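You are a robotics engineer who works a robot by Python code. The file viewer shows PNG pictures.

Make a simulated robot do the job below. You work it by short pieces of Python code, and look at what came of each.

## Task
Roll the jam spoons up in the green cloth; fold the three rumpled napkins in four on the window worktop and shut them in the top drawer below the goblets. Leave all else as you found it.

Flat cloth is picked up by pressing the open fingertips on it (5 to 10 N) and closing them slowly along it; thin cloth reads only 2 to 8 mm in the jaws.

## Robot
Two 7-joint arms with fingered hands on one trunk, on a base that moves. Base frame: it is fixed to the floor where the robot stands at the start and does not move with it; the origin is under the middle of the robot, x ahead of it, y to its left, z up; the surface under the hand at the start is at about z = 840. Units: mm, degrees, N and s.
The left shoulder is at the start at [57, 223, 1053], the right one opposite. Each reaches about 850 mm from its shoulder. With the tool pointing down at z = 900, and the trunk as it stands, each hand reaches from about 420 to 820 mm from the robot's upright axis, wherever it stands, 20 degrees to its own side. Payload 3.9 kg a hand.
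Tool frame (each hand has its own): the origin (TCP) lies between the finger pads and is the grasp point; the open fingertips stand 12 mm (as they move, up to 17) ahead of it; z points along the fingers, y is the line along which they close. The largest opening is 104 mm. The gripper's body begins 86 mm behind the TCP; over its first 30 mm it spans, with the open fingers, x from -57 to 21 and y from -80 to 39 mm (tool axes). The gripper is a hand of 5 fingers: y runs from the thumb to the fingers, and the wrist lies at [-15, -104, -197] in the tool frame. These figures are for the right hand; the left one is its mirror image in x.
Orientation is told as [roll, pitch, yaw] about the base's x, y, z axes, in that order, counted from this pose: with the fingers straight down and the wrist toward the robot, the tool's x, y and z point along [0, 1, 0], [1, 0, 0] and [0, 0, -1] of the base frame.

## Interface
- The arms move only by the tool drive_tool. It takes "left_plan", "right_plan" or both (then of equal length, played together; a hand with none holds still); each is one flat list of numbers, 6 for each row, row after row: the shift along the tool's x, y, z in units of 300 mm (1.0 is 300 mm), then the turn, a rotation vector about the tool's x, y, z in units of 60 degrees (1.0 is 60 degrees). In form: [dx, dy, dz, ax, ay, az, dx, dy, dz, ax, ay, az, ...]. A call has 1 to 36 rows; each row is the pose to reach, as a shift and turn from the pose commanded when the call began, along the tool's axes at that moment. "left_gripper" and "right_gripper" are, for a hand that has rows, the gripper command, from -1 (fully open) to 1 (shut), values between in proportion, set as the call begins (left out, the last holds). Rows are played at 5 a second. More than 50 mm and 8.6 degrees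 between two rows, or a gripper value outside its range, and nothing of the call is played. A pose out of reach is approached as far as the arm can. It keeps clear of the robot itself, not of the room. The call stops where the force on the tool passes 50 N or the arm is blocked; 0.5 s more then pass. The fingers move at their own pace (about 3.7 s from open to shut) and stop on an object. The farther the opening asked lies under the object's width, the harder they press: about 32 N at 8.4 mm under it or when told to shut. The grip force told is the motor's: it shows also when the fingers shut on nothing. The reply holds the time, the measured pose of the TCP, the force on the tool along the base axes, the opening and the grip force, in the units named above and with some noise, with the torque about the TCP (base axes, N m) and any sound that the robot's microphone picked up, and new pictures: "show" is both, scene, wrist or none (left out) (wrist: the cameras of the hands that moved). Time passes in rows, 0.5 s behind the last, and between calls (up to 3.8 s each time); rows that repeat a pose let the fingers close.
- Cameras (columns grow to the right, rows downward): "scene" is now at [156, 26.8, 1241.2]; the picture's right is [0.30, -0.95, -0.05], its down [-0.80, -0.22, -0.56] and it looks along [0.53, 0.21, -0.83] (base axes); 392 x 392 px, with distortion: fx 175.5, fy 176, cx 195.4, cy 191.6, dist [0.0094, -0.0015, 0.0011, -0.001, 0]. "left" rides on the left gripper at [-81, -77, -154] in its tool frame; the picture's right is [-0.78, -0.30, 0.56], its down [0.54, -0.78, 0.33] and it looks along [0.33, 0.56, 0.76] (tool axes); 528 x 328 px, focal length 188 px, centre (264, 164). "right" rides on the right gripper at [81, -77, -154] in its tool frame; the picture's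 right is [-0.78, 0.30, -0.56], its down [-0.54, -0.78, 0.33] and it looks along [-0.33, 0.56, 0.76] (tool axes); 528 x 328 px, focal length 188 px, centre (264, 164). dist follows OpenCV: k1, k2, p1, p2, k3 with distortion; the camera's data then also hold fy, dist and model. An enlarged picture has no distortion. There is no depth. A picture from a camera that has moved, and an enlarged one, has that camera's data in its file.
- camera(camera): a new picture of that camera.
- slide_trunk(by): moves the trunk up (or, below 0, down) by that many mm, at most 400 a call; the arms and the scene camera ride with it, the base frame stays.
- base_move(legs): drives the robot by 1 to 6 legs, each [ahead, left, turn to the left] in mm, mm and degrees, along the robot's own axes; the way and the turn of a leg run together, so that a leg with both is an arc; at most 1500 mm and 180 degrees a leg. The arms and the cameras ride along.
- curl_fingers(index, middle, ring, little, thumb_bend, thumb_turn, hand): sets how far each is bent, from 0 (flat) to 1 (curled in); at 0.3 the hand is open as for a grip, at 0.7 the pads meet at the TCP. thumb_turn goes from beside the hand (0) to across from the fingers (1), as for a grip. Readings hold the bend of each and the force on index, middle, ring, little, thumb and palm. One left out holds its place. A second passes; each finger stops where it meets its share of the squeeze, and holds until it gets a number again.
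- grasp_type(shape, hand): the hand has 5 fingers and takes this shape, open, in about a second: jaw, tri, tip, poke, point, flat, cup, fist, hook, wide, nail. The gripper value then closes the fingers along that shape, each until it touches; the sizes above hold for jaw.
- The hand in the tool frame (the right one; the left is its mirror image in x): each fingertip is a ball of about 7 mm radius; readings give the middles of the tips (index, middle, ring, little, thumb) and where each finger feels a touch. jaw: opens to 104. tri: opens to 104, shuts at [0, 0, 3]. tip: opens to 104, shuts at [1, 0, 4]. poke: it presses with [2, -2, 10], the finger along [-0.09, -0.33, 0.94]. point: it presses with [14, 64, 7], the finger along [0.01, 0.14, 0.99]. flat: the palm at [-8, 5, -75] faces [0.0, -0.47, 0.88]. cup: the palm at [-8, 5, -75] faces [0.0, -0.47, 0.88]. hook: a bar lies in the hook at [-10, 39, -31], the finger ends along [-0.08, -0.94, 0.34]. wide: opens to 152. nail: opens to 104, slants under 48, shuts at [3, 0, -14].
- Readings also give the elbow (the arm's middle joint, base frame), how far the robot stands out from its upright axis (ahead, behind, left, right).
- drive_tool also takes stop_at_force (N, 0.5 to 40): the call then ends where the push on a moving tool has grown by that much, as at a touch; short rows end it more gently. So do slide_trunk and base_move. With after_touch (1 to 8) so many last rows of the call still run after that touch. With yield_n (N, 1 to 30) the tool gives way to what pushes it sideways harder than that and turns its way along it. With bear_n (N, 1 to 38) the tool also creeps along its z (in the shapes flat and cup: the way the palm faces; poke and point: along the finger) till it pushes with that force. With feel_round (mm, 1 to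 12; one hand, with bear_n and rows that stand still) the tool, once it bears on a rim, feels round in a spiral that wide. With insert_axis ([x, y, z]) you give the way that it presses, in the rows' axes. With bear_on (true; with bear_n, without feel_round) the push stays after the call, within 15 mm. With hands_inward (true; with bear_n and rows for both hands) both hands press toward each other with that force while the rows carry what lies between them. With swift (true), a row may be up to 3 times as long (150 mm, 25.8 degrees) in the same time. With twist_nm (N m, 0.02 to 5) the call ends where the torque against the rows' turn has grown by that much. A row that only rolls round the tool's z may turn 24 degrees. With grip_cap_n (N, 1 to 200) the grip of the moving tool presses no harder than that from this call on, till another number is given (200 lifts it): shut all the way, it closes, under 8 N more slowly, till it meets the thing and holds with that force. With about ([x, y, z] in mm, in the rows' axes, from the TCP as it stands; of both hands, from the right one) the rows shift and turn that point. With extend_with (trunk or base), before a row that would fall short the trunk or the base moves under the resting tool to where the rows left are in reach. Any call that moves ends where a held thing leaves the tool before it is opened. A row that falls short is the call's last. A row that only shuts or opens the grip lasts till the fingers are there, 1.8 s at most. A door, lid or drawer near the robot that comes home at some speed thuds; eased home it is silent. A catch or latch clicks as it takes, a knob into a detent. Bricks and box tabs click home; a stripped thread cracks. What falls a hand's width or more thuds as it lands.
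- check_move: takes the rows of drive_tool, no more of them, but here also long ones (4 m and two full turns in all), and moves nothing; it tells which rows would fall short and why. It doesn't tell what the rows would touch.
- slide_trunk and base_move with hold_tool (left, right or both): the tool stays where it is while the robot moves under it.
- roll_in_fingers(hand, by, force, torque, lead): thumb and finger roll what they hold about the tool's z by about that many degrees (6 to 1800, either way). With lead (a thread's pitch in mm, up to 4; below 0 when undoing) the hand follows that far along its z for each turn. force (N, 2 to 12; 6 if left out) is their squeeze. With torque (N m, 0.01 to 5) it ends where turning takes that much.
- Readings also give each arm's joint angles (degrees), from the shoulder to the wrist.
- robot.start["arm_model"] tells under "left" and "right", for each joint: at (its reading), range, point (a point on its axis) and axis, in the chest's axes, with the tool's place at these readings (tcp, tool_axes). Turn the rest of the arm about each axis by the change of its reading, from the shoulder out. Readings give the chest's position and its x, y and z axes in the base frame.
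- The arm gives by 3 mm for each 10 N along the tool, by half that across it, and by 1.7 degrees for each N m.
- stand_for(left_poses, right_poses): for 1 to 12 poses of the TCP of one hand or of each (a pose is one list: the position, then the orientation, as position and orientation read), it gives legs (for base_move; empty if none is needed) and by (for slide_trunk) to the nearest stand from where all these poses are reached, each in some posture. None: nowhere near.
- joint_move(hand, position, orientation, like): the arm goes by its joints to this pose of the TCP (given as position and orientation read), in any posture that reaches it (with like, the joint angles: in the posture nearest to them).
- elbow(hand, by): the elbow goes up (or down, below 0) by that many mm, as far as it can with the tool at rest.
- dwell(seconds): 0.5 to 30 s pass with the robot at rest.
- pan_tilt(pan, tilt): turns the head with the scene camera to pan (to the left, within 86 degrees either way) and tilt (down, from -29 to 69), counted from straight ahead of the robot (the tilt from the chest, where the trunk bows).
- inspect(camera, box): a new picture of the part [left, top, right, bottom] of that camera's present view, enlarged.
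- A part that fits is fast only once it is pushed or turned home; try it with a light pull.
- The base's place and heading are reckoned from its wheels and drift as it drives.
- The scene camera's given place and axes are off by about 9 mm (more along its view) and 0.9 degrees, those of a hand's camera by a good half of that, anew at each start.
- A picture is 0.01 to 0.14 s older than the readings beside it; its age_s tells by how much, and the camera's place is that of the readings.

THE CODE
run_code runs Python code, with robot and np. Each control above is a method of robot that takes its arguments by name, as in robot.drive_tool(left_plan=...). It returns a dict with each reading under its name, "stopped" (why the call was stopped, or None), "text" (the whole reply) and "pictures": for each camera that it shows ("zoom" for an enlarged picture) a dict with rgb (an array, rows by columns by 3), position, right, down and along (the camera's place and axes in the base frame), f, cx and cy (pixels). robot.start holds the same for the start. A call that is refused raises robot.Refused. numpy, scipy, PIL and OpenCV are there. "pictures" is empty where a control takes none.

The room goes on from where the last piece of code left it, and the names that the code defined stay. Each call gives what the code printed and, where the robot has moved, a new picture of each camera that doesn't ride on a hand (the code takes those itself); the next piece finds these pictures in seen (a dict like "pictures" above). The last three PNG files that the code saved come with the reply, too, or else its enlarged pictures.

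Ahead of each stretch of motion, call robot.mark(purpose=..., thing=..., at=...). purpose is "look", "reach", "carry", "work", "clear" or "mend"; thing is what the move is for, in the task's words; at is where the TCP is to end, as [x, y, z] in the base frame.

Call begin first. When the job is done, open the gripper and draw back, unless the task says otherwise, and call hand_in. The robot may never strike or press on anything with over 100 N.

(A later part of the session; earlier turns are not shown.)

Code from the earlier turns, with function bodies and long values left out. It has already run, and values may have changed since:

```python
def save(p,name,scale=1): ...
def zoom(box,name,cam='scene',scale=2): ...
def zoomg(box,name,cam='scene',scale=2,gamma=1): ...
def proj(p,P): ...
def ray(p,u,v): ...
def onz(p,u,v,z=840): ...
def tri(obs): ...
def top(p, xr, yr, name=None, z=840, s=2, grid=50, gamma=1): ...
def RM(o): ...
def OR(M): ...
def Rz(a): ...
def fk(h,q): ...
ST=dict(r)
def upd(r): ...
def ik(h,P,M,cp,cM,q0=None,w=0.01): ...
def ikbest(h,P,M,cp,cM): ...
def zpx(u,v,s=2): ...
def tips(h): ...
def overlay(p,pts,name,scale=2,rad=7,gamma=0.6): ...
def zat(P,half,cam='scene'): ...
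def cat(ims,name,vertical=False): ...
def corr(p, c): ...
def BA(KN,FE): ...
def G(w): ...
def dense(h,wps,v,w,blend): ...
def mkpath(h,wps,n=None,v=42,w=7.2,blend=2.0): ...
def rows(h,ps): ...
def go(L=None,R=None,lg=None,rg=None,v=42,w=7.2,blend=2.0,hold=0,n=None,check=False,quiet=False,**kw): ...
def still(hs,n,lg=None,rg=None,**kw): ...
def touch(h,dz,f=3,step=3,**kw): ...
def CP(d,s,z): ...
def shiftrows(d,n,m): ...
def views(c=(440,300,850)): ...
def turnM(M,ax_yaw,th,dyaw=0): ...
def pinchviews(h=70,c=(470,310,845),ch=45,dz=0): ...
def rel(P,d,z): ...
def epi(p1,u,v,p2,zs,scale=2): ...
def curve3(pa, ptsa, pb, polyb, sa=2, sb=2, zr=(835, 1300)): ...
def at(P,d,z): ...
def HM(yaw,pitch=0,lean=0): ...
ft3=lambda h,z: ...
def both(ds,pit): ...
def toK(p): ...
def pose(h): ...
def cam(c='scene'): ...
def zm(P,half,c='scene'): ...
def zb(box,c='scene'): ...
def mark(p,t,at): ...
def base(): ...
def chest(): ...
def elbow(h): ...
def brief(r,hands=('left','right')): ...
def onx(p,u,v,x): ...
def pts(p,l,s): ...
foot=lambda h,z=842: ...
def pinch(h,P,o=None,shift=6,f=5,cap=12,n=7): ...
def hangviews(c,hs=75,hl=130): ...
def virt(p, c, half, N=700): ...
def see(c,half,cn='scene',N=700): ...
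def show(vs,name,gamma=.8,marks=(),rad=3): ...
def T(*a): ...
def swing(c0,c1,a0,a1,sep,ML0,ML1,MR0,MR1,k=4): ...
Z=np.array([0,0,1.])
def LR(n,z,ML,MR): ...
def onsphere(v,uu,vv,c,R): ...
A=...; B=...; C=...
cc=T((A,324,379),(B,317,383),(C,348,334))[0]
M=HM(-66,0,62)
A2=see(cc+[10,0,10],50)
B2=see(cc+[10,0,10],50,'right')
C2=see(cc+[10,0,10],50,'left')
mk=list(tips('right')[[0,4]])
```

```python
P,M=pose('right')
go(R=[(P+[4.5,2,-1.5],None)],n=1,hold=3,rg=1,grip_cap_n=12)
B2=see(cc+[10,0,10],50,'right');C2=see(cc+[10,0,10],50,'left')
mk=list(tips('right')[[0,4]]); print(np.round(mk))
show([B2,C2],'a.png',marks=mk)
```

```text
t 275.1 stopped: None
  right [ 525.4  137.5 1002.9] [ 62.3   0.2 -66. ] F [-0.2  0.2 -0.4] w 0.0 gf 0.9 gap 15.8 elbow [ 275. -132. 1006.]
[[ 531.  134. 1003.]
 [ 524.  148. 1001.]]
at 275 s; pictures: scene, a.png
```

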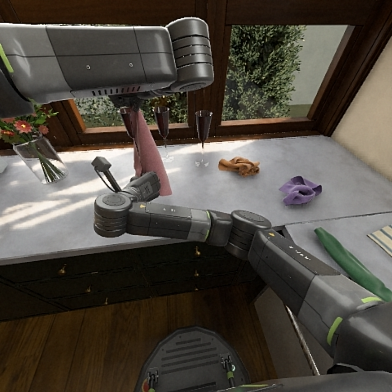

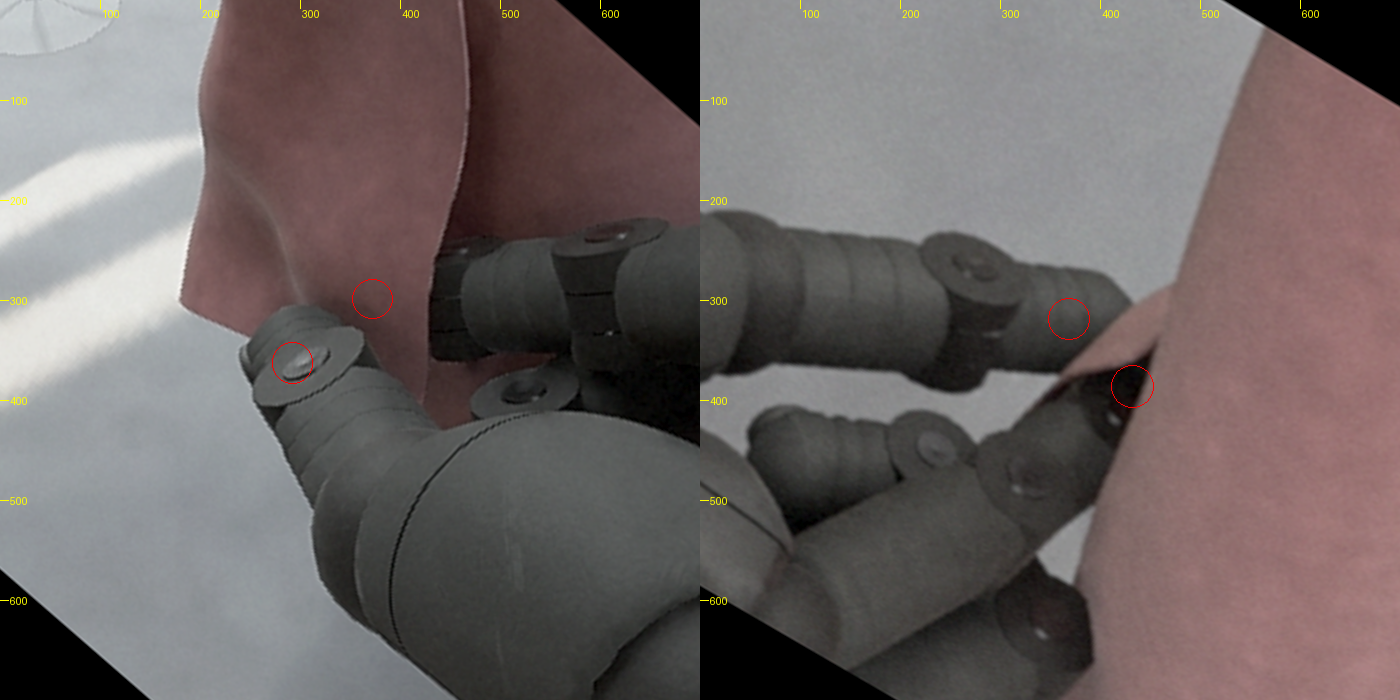

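```python
r=still(['right'],2,rg=1,grip_cap_n=12)
print(r['right_fingertips'],r['right_bend'])
PLn,PRn=pose('left')[0],pose('right')[0]; print(np.linalg.norm(PLn-PRn))
Lw=[((510,190,1190),HM(25,-15,-20)),((490,222,1110),HM(0,-10,-12))]; Rw=[((500,55,1050),HM(-25,-5,35)),((490,2,1110),HM(0,-10,12))]
r=go(L=Lw,R=Rw,check=True,v=25)
n=max(mkpath('left',Lw,None,25,7.2,2.0),mkpath('right',Rw,None,25,7.2,2.0))
pl=mkpath('left',Lw,n,25,7.2,2.0); pr=mkpath('right',Rw,n,25,7.2,2.0)
print([round(float(np.linalg.norm(a_[0]-b_[0]))) for a_,b_ in zip(pl,pr)])
```

```text
t 277.1 stopped: None
  right [ 525.3  137.6 1002.9] [ 62.3   0.2 -66. ] F [-0.1  0.2 -0.4] w 0.0 gf 12.4 gap 12.8 elbow [ 275. -132. 1006.]
[[1.6, 4.9, 5.9], [-8.9, -2.4, -59.1], [-24.3, -4.2, -66.2], [-36.6, -4.8, -71.0], [-2.1, -7.2, 4.3]] [0.67, 1.0, 1.0, 1.0, 0.7, 1.0]
214.92047366409756
14 rows; every row is in reach
left fingertips at the last pose, as now bent (base frame): [[-289.0, 461.0, 1107.0], [-309.0, 437.0, 1164.0], [-326.0, 431.0, 1168.0], [-338.0, 429.0, 1170.0], [-289.0, 447.0, 1105.0]]
right fingertips at the last pose, as now bent (base frame): [[-76.0, 491.0, 1107.0], [-51.0, 477.0, 1165.0], [-34.0, 477.0, 1168.0], [-21.0, 477.0, 1170.0], [-72.0, 479.0, 1105.0]]
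[212, 204, 194, 187, 183, 182, 186, 189, 189, 189, 194, 205, 216, 220]
at 277 s; pictures: scene
```

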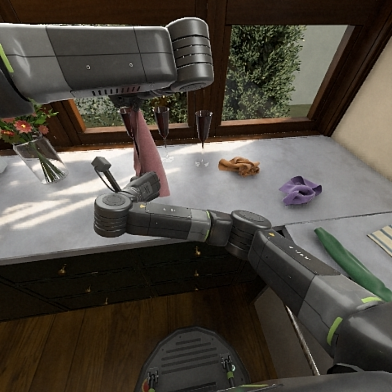

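```python
Lw=[((505,190,1190),HM(20,-15,-15)),((470,218,1105),HM(-15,-5,3))]; Rw=[((495,55,1050),HM(-20,-5,30)),((470,2,1105),HM(15,-5,-3))]
r=go(L=Lw,R=Rw,check=True,v=25)
if 'every row' in r['text']:
    mark('work','red napkin',(470,218,1105))
    go(L=Lw,R=Rw,v=25,hold=2)
    c=(470,110,990)
    A=see(c,190); B=see(c,170,'right'); C=see(c,170,'left'); show([A],'a.png'); show([C,B],'b.png')
```

```text
16 rows; every row is in reach
left fingertips at the last pose, as now bent (base frame): [[-281.0, 441.0, 1101.0], [-290.0, 426.0, 1163.0], [-306.0, 424.0, 1172.0], [-318.0, 425.0, 1177.0], [-284.0, 427.0, 1101.0]]
right fingertips at the last pose, as now bent (base frame): [[-74.0, 470.0, 1101.0], [-63.0, 461.0, 1165.0], [-47.0, 465.0, 1172.0], [-36.0, 468.0, 1177.0], [-66.0, 460.0, 1101.0]]
t 281.9 stopped: None
  left [ 469.4  217.7 1104.6] [  2.7  -5.  -14.8] F [-0.1 -1.4  0. ] w 0.0 gf 12.0 gap 13.2 elbow [ 187.  506. 1268.]
  right [ 470.8    3.  1105.1] [-3.3 -4.8 15. ] F [ 0.1  0.9 -0.2] w 0.0 gf 11.7 gap 13.0 elbow [ 294. -304. 1174.]
at 282 s; pictures: scene, a.png, b.png
```

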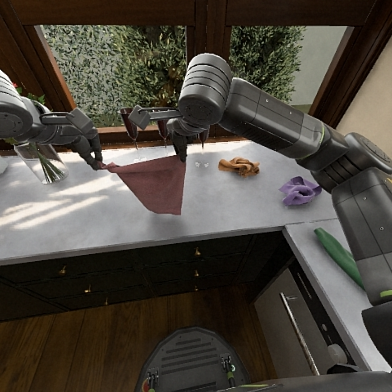

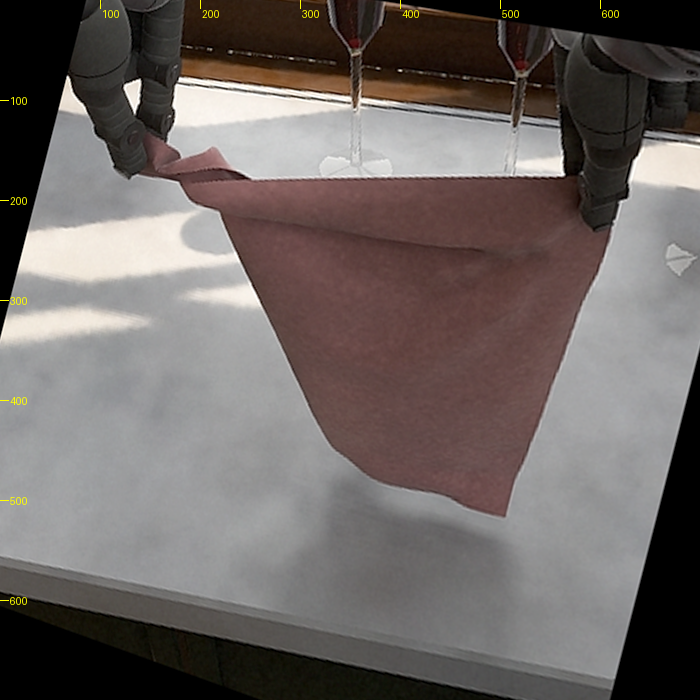

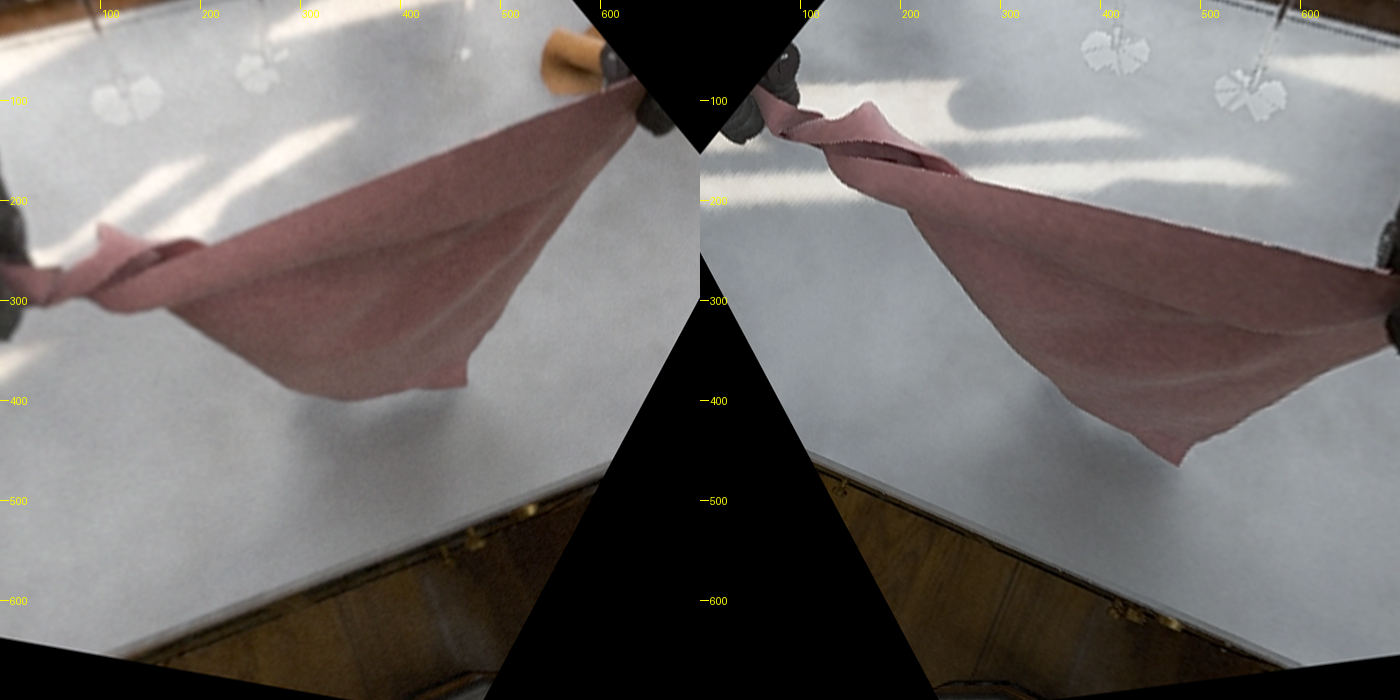

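```python
am=robot.start['arm_model']['left']
print(am.keys() if isinstance(am,dict) else type(am))
print(am)
print(ST['left_joint angles'] if 'left_joint angles' in ST else [k for k in ST if 'joint' in k])
Z_=see(pose('left')[0]+[0,-35,0],55); Z2=see(pose('left')[0]+[0,-35,0],55,'right'); show([Z_,Z2],'a.png')
```

```text
dict_keys(['at', 'range', 'point', 'axis', 'slides', 'tcp', 'tool_axes'])
{'at': [88.58, 49.05, -56.69, 116.33, 61.12, -97.23, 56.38], 'range': [[-66.0, 170.0], [-23.0, 147.0], [-147.0, 147.0], [2.0, 144.0], [-164.0, 164.0], [-115.0, 115.0], [-172.0, 172.0]], 'point': [[38.1, 153.4, 0.4], [38.1, 222.9, 0.4], [102.5, 297.1, -1.0], [265.6, 459.4, 6.2], [310.7, 388.1, 57.7], [369.6, 218.3, 157.5], [409.5, 218.2, 119.6]], 'axis': [[0.0, -1.0, -0.0002], [0.0231, -0.0002, 0.9997], [-0.6552, -0.7553, 0.015], [0.3953, -0.3597, -0.8452], [-0.2863, 0.826, -0.4855], [-0.5733, -0.5537, -0.6039], [-0.7255, 0.0007, 0.6882]], 'slides': [False, False, False, False, False, False, False], 'tcp': [505.2, 203.1, -19.8], 'tool_axes': [[0.0004, 1.0, -0.0005], [0.9862, -0.0004, 0.1653], [0.1653, -0.0006, -0.9862]]}
[122.8, 51.5, -102.3, 112.8, 78.0, -66.8, 50.8]
at 283 s; pictures: a.png
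```

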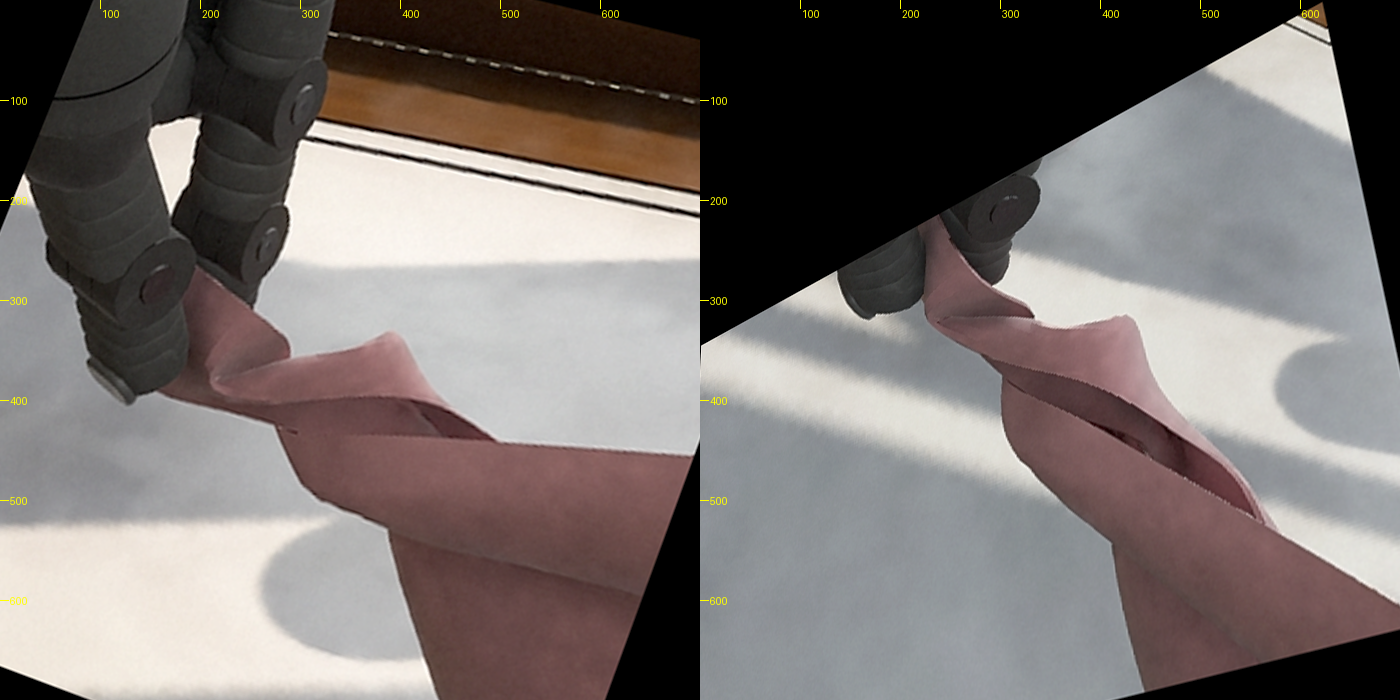

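```python
S=cam('scene')
for z in (0,150,200,250,300): print(z,onz(S,188,326,z).round())
print({k:robot.start[k] for k in robot.start if 'stands' in k}, base())
Zb=zb([120,230,280,390]); overlay(Zb,[],'a.png',2,gamma=.6)
Rc=cam('right'); overlay(Rc,[],'b.png',2,gamma=.6)
top(S,(330,900),(-350,450),'c.png',s=1.3)
```

```text
0 [262.  30.   0.]
150 [241.  30. 150.]
200 [234.  29. 200.]
250 [227.  29. 250.]
300 [220.  29. 300.]
{'stands out': [590.0, 420.0, 540.0, 520.0]} [-35.5  43.5  -0.5]
at 283 s; pictures: a.png, b.png, c.png
```

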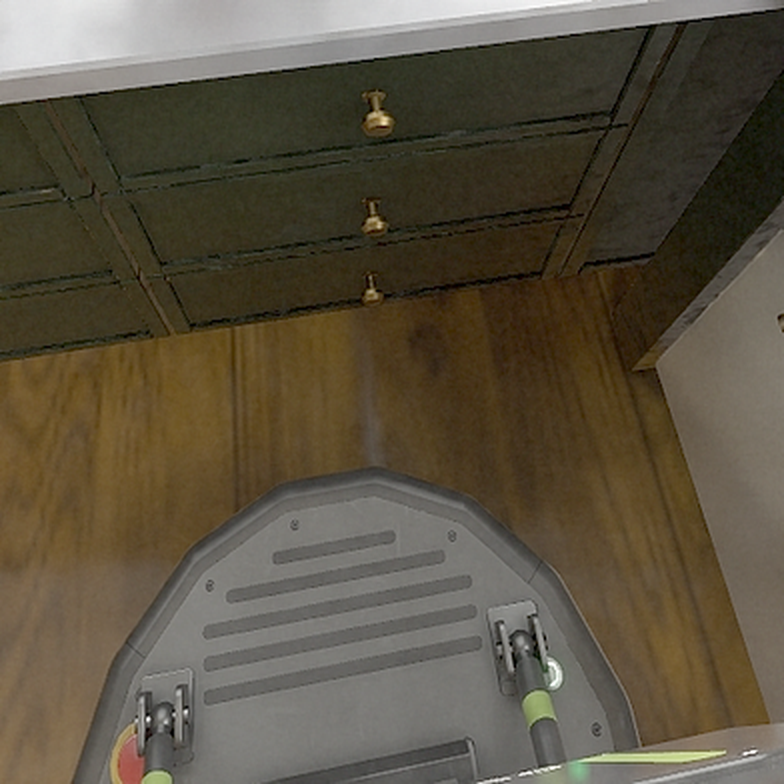

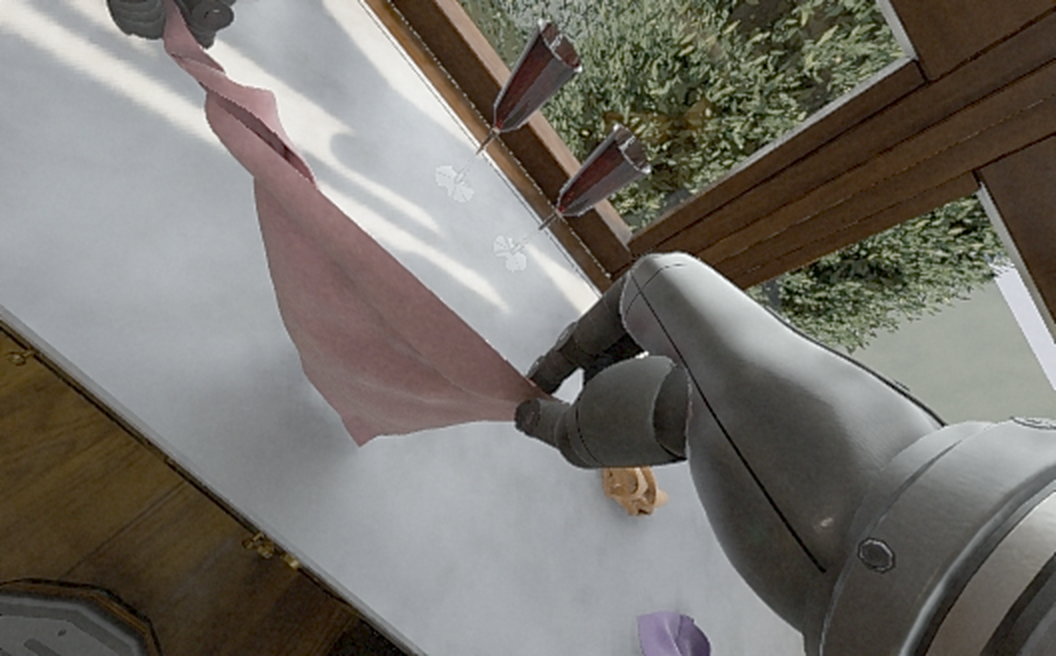

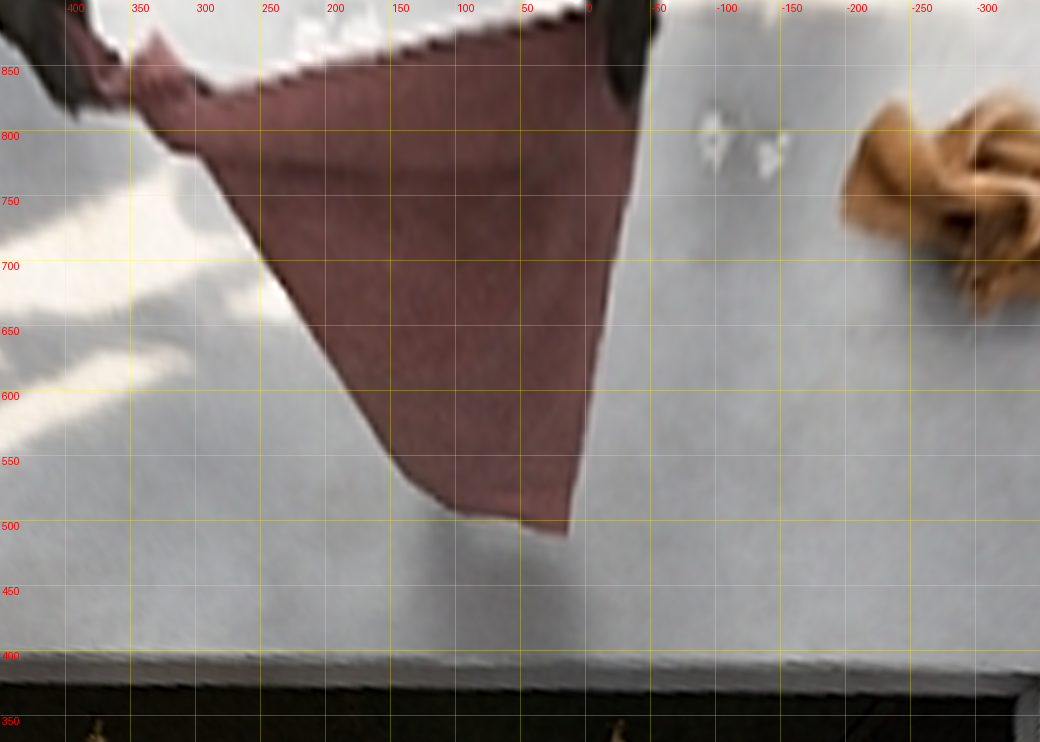

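```python
mark('mend','red napkin twisted corner',(550,3,1105))
r=robot.base_move(legs=[[80,0,0]]); brief(r); print(base(),chest()[0])
phi=20; e=np.array([np.cos(np.radians(phi)),np.sin(np.radians(phi)),0]); b_=np.array([-e[1],e[0],0])
R0p=np.array([480,30,0.])
def both(s,z,sp,pl,pr): 
    P=R0p+s*e+z*Z; return (P+sp*b_,HM(phi-15,pl,-8)),(P,HM(phi+15,pr,5))
W=[both(215,1105,208,-10,-15),both(175,1055,205,-15,-25),both(0,880,200,-25,-38)]
Lw=[w_[0] for w_ in W]; Rw=[w_[1] for w_ in W]
print([np.round(x[0]) for x in Lw],[np.round(x[0]) for x in Rw])
r=go(L=Lw,R=Rw,check=True,v=[30,25,25],blend=1.5)
```

```text
t 284.7 stopped: None
  left [ 548.5  215.4 1105.5] [  2.7  -5.1 -14.9] F [-0.1 -1.2  0.2] w 0.0 gf 12.2 gap 13.2 elbow [ 268.  504. 1268.]
  right [ 549.     1.4 1105.7] [-3.3 -4.8 15. ] F [0.2 0.6 0. ] w 0.0 gf 11.7 gap 13.0 elbow [ 372. -306. 1175.]
[46.6 41.2 -0.8] [  32.    41.2 1163.1]
[array([ 611.,  299., 1105.]), array([ 574.,  282., 1055.]), array([412., 218., 880.])] [array([ 682.,  104., 1105.]), array([ 644.,   90., 1055.]), array([480.,  30., 880.])]
20 rows; left hand would fall short: row 16, 17, 18, 19, 20 (row 16: joint 4 at its end (1 is at the shoulder); short by 9.0 mm and 0.0 degrees; the last pose is in reach with the trunk moved by 50.0 mm; with extend_with the robot looks for a place from which the rows are in reach)
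left fingertips at the last pose, as now bent (base frame): [[-275.0, 385.0, 879.0], [-286.0, 347.0, 930.0], [-302.0, 338.0, 934.0], [-314.0, 334.0, 937.0], [-275.0, 372.0, 873.0]]
right fingertips at the last pose, as now bent (base frame): [[-106.0, 475.0, 879.0], [-64.0, 454.0, 924.0], [-48.0, 462.0, 927.0], [-38.0, 468.0, 929.0], [-96.0, 471.0, 873.0]]
at 285 s; pictures: scene
```

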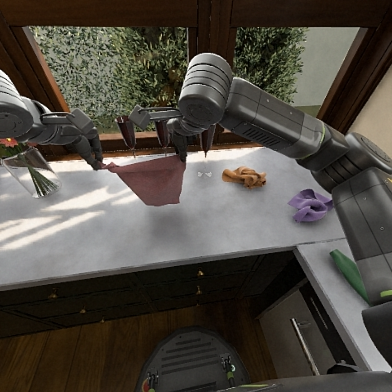

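```python
R0p=np.array([495,30,0.])
W=[both(205,1105,208,-10,-15),both(168,1055,205,-10,-25),both(0,880,200,-3,-36)]
Lw=[w_[0] for w_ in W]; Rw=[w_[1] for w_ in W]
r=go(L=Lw,R=Rw,check=True,v=[30,25,25],blend=1.5)
if 'every row' in r['text']:
    mark('mend','red napkin twisted corner',Rw[-1][0])
    go(L=Lw,R=Rw,v=[30,25,25],blend=1.5,hold=1)
    S=zm((560,160,850),75); top(S,(380,780),(-40,360),'a.png',s=2,z=842)
    A=see((560,160,860),190,'left'); B=see((560,160,860),190,'right'); show([A,B],'b.png')
```

```text
20 rows; every row is in reach
left fingertips at the last pose, as now bent (base frame): [[-277.0, 399.0, 875.0], [-293.0, 382.0, 936.0], [-309.0, 375.0, 941.0], [-321.0, 372.0, 945.0], [-277.0, 385.0, 875.0]]
right fingertips at the last pose, as now bent (base frame): [[-108.0, 490.0, 879.0], [-67.0, 470.0, 925.0], [-52.0, 478.0, 929.0], [-41.0, 484.0, 930.0], [-98.0, 486.0, 874.0]]
t 293.1 stopped: None
  left [426.9 217.8 880.1] [-8.1 -2.7  5. ] F [ 0.2 -0.7  0.1] w 0.0 gf 12.0 gap 13.2 elbow [ 257.  534. 1157.]
  right [496.3  29.9 879. ] [  5.  -35.6  35. ] F [-0.3  0.1 -0.2] w 0.0 gf 11.9 gap 12.7 elbow [ 215. -379.  943.]
at 293 s; pictures: scene, a.png, b.png
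```

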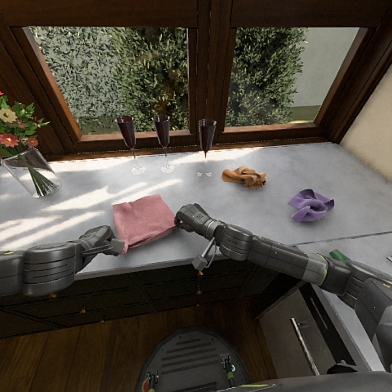

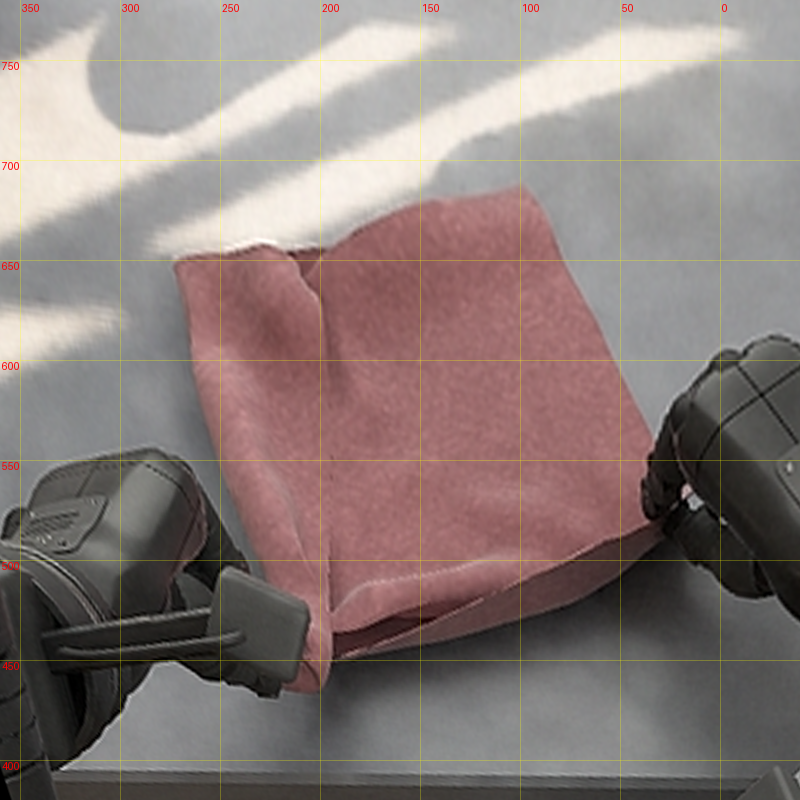

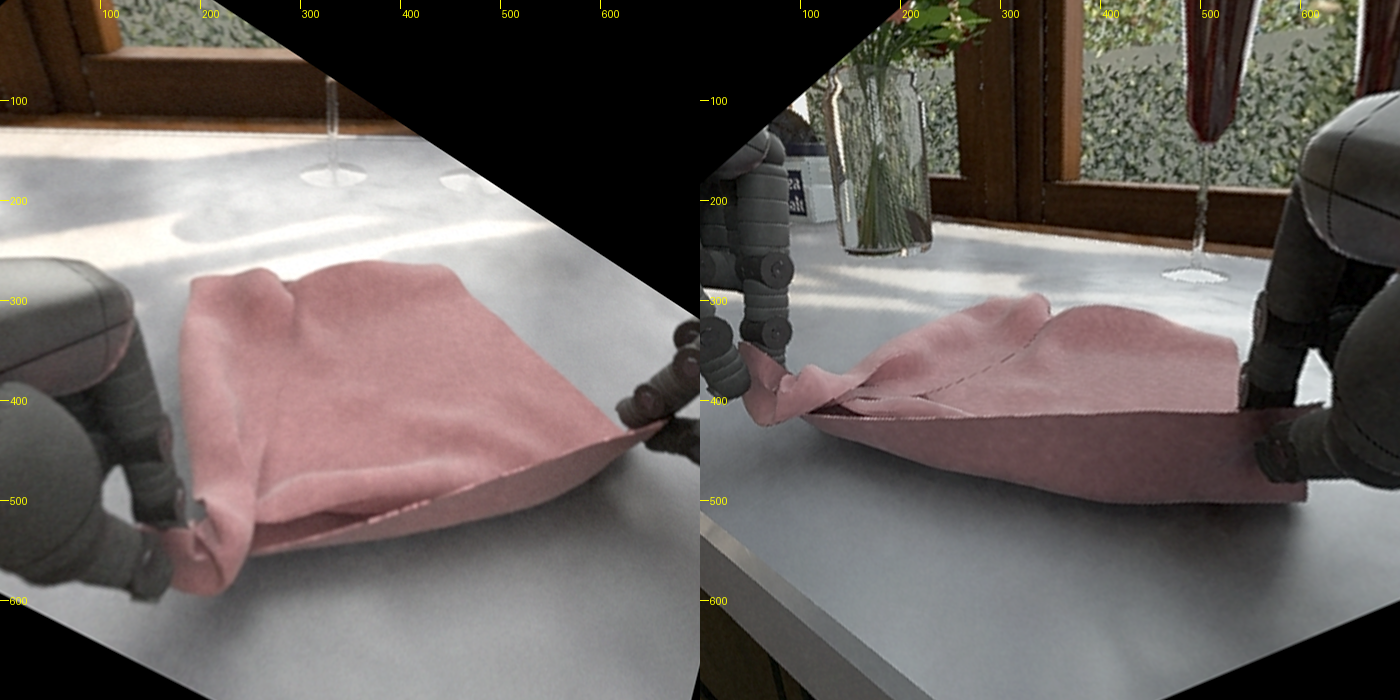

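```python
mark('reach','red napkin far corner',(660,116,885))
go(L=[((425,222,872),None)],n=2,hold=2,lg=G(22))
Lw=[((440,240,925),HM(0,0,-5)),((600,165,930),HM(-50,0,5)),((660,118,885),HM(-64,0,6))]
r=go(L=Lw,v=[20,35,25],blend=1.5,hold=1)
S=zm((580,140,850),70); top(S,(400,760),(-30,330),'a.png',s=2.2,z=842)
c=(672,108,845)
A=see(c,55); B=see(c,55,'left'); show([A,B],'b.png')
```

```text
t 294.4 stopped: None
  left [425.6 222.1 871.3] [-8.1 -2.7  5. ] F [ 0.1 -0.5  0.4] w 23.2 gf 0.0 gap 36.4 elbow [ 252.  537. 1153.]
t 298.6 stopped: None
  left [660.4 118.6 885.8] [  6.3   0.  -63.8] F [ 0.  -0.5  0.2] w 23.2 gf 0.1 gap 36.4 elbow [ 374.  392. 1153.]
at 299 s; pictures: scene, a.png, b.png
```

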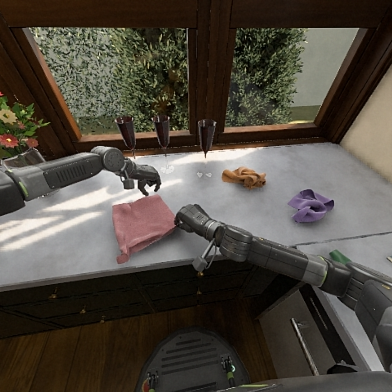

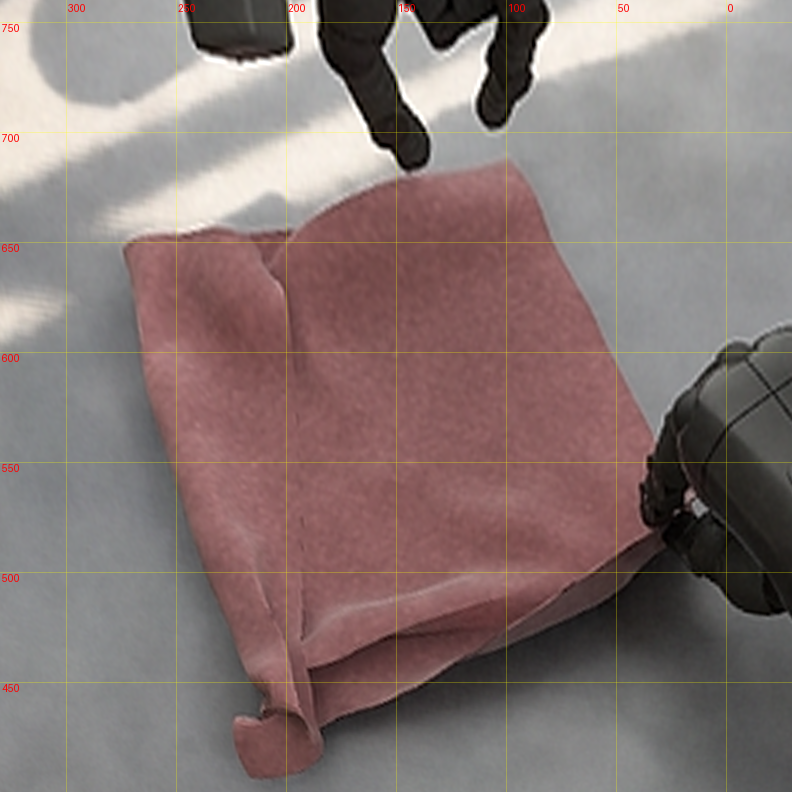

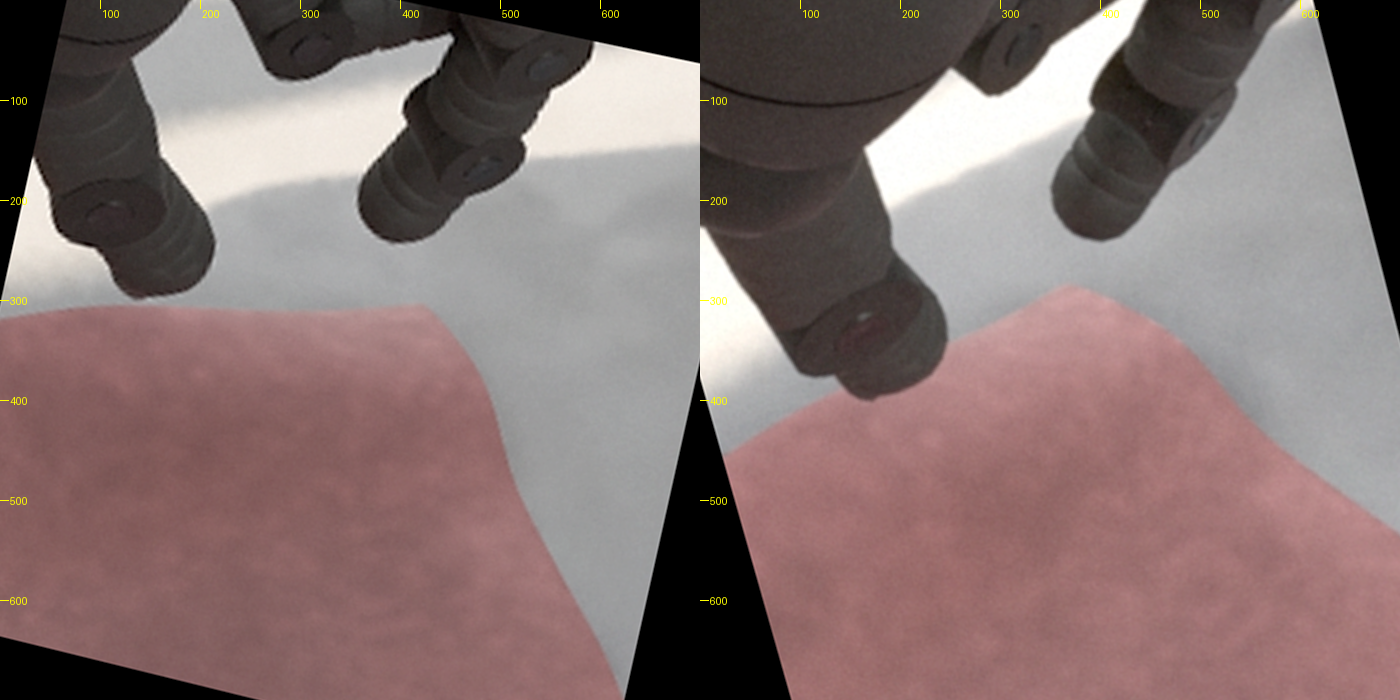

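```python
print(T((A,425,305),(B,368,286)))
for q in curve3(A,[(460,340),(490,390),(505,450),(520,500),(570,590),(620,690)],B,[(368,286),(420,302),(470,330),(510,375),(560,432),(620,480),(700,535)],1,1,(835,880)): print(q)
Rr=see(c,55,'right'); show([Rr],'a.png')
for q in [(425,305),(350,310),(250,310),(120,305),(0,320)]: print(q,onz(A,*q,843).round(),onz(A,*q,855).round())
for q in [(368,286),(300,320),(250,342),(130,392),(23,455)]: print(q,onz(B,*q,843).round(),onz(B,*q,855).round())
```

```text
(array([691. ,  99.1, 837. ]), array([0.6, 0.6]))
(array([686.5,  92.4, 835.3]), np.float64(0.1))
(array([673.3,  85.7, 838.3]), np.float64(0.7))
(array([662.1,  81.7, 836.9]), np.float64(0.3))
(array([653.4,  78.1, 835.2]), np.float64(0.4))
(array([636. ,  68. , 835.3]), np.float64(3.2))
(array([617.2,  58. , 835.4]), np.float64(103.5))
(425, 305) [686.  98. 843.] [674.  96. 855.]
(350, 310) [683. 110. 843.] [671. 108. 855.]
(250, 310) [680. 125. 843.] [668. 123. 855.]
(120, 305) [678. 146. 843.] [666. 143. 855.]
(0, 320) [671. 164. 843.] [660. 161. 855.]
(368, 286) [685. 101. 843.] [676. 104. 855.]
(300, 320) [682. 114. 843.] [672. 116. 855.]
(250, 342) [679. 122. 843.] [670. 124. 855.]
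(130, 392) [675. 143. 843.] [666. 143. 855.]
(23, 455) [668. 160. 843.] [659. 160. 855.]
at 299 s; pictures: a.png
```

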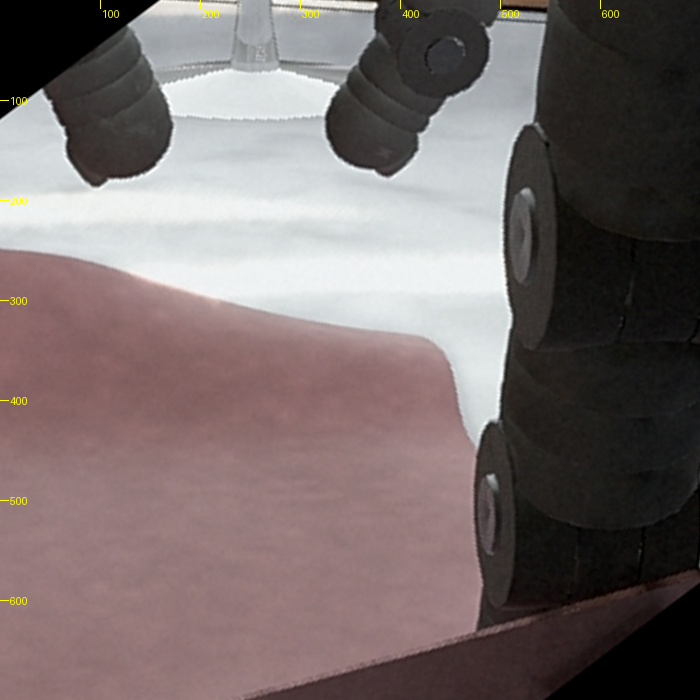

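```python
mark('reach','red napkin far corner',(662,118,852))
r=pinch('left',(662,118,854),None,shift=5,f=5,cap=12,n=7)
c=(660,115,855)
A=see(c,55); B=see(c,55,'right'); show([A,B],'b.png')
```

```text
t 304.0 stopped: None
  left [664.4 113.9 852.6] [  6.4   0.1 -63.7] F [-1.2  0.4  4.8] w 0.0 gf 12.3 gap 9.1 elbow [ 378.  380. 1134.]
at 304 s; pictures: scene, b.png
```

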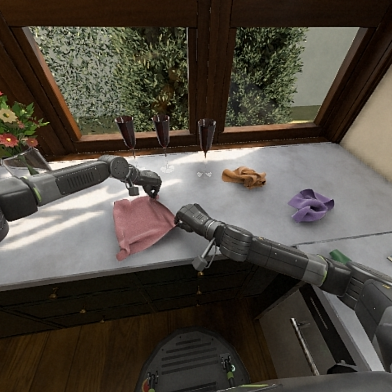

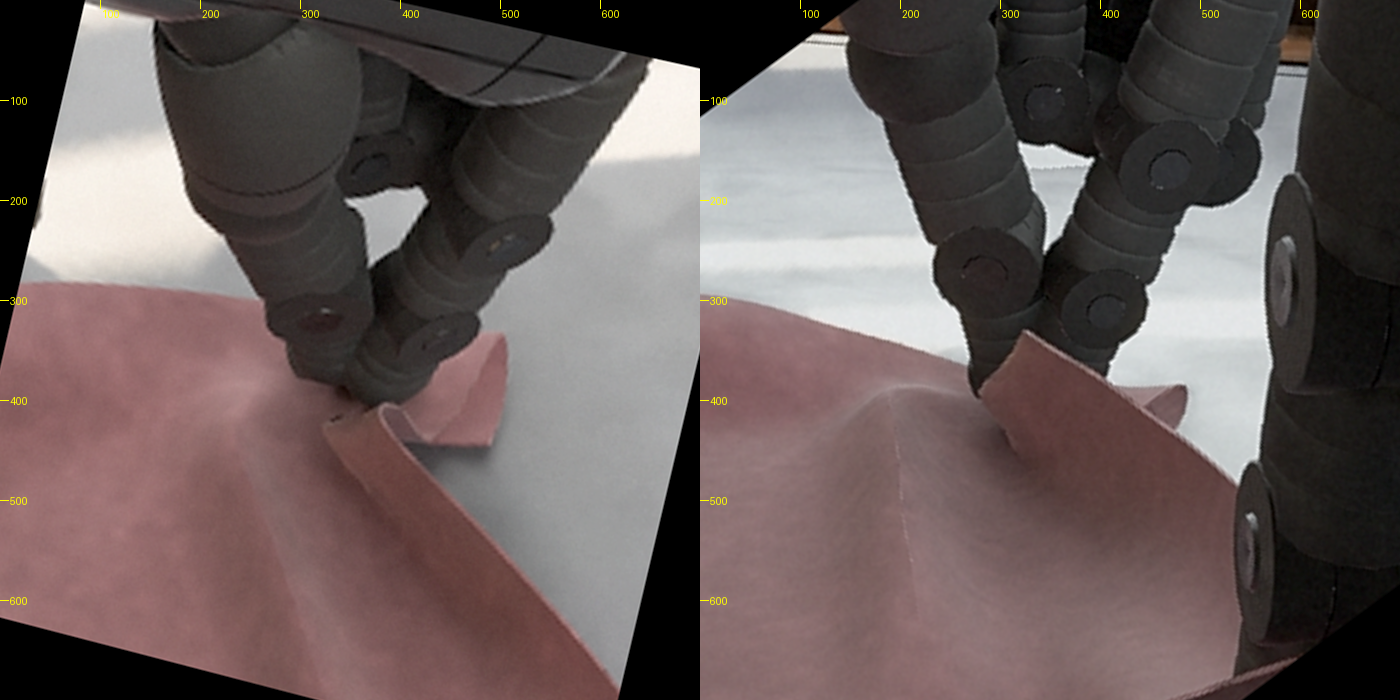

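```python
a=25; u=np.array([np.cos(np.radians(a)),np.sin(np.radians(a)),0]); nn=np.array([-u[1],u[0],0])
C0=np.array([595,75,0.]); sep=205
PL=pose('left')[0]; PR=pose('right')[0]
l,r_=LR(-20,1105,HM(-65,-10,8),HM(95,-15,-40))
Lw=[(PL+[0,3,35],None),l]; Rw=[(PR+[0,0,20],HM(42,-34,0)),r_]
r=go(L=Lw,R=Rw,check=True,v=[12,28],blend=1.5)
if 'every row' in r['text']:
    mark('work','red napkin',l[0])
    go(L=Lw,R=Rw,v=[12,28],blend=1.5,hold=2)
    c=C0-20*nn+990*Z
    A=see(c,190); B=see(c,170,'right'); C=see(c,170,'left'); show([A],'a.png'); show([C,B],'b.png')
```

```text
13 rows; every row is in reach
left fingertips at the last pose, as now bent (base frame): [[-199.0, 673.0, 1099.0], [-211.0, 668.0, 1161.0], [-223.0, 678.0, 1168.0], [-231.0, 686.0, 1176.0], [-207.0, 676.0, 1098.0]]
right fingertips at the last pose, as now bent (base frame): [[-93.0, 502.0, 1102.0], [-66.0, 476.0, 1154.0], [-62.0, 485.0, 1169.0], [-60.0, 492.0, 1179.0], [-83.0, 509.0, 1104.0]]
t 308.3 stopped: None
  left [ 696.1   99.7 1102.6] [  7.6  -9.9 -65.1] F [ 0.1 -0.7  0.4] w 0.0 gf 2.8 gap 11.5 elbow [ 372.  378. 1230.]
  right [ 510.4   13.1 1105.1] [-40.  -15.2  94.9] F [ 0.   0.1 -0.8] w 0.0 gf 11.8 gap 11.9 elbow [ 294. -418. 1199.]
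at 309 s; pictures: scene, a.png, b.png
```

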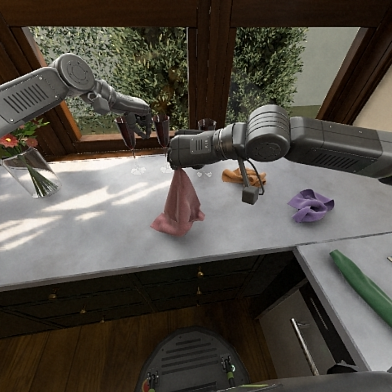

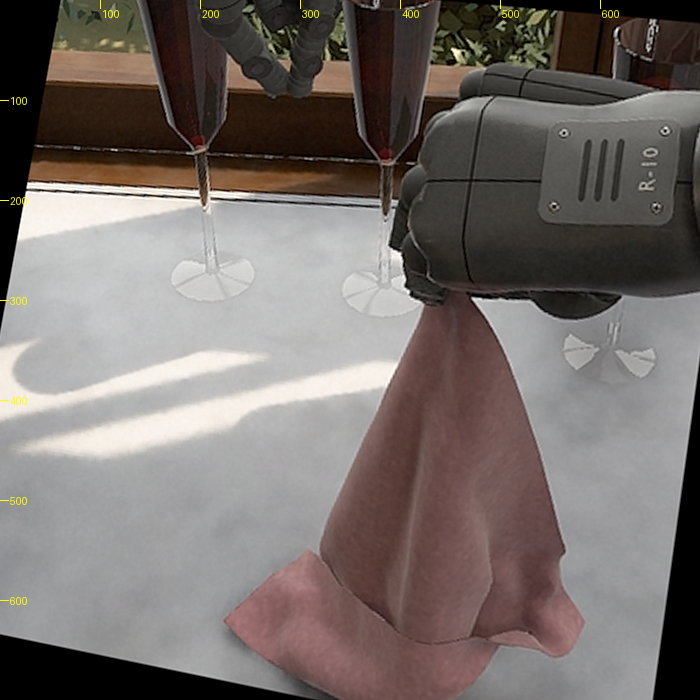

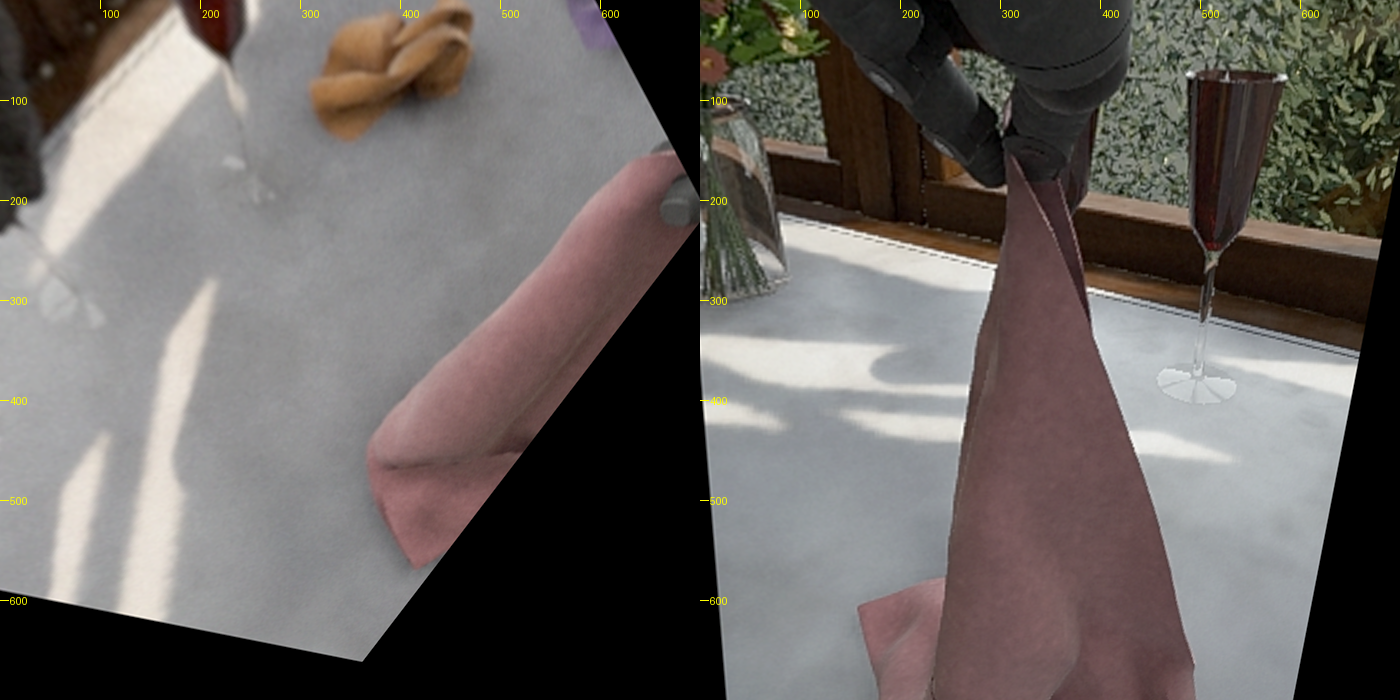

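```python
c=(505,10,900)
A=see(c,120); B=see(c,120,'right'); show([A,B],'a.png')
Lc=cam('left'); overlay(Lc,[],'b.png',2,gamma=.8)
Rc=cam('right'); overlay(Rc,[],'c.png',2,gamma=.8)
print(A['position'],B['position'],ST['left_fingertips'],ST['right_fingertips'])
```

```text
[ 151.2   21.7 1375.4] [ 358.2  -88.8 1147.5] [[-3.5, 2.7, 3.5], [8.4, -3.4, -52.8], [25.4, -6.3, -60.8], [36.0, -6.5, -66.1], [3.6, -6.2, 2.1]] [[2.0, 3.7, 4.1], [-8.9, -2.4, -59.1], [-24.3, -4.2, -66.2], [-36.6, -4.8, -71.0], [-5.2, -5.7, 2.7]]
at 310 s; pictures: a.png, b.png, c.png
```

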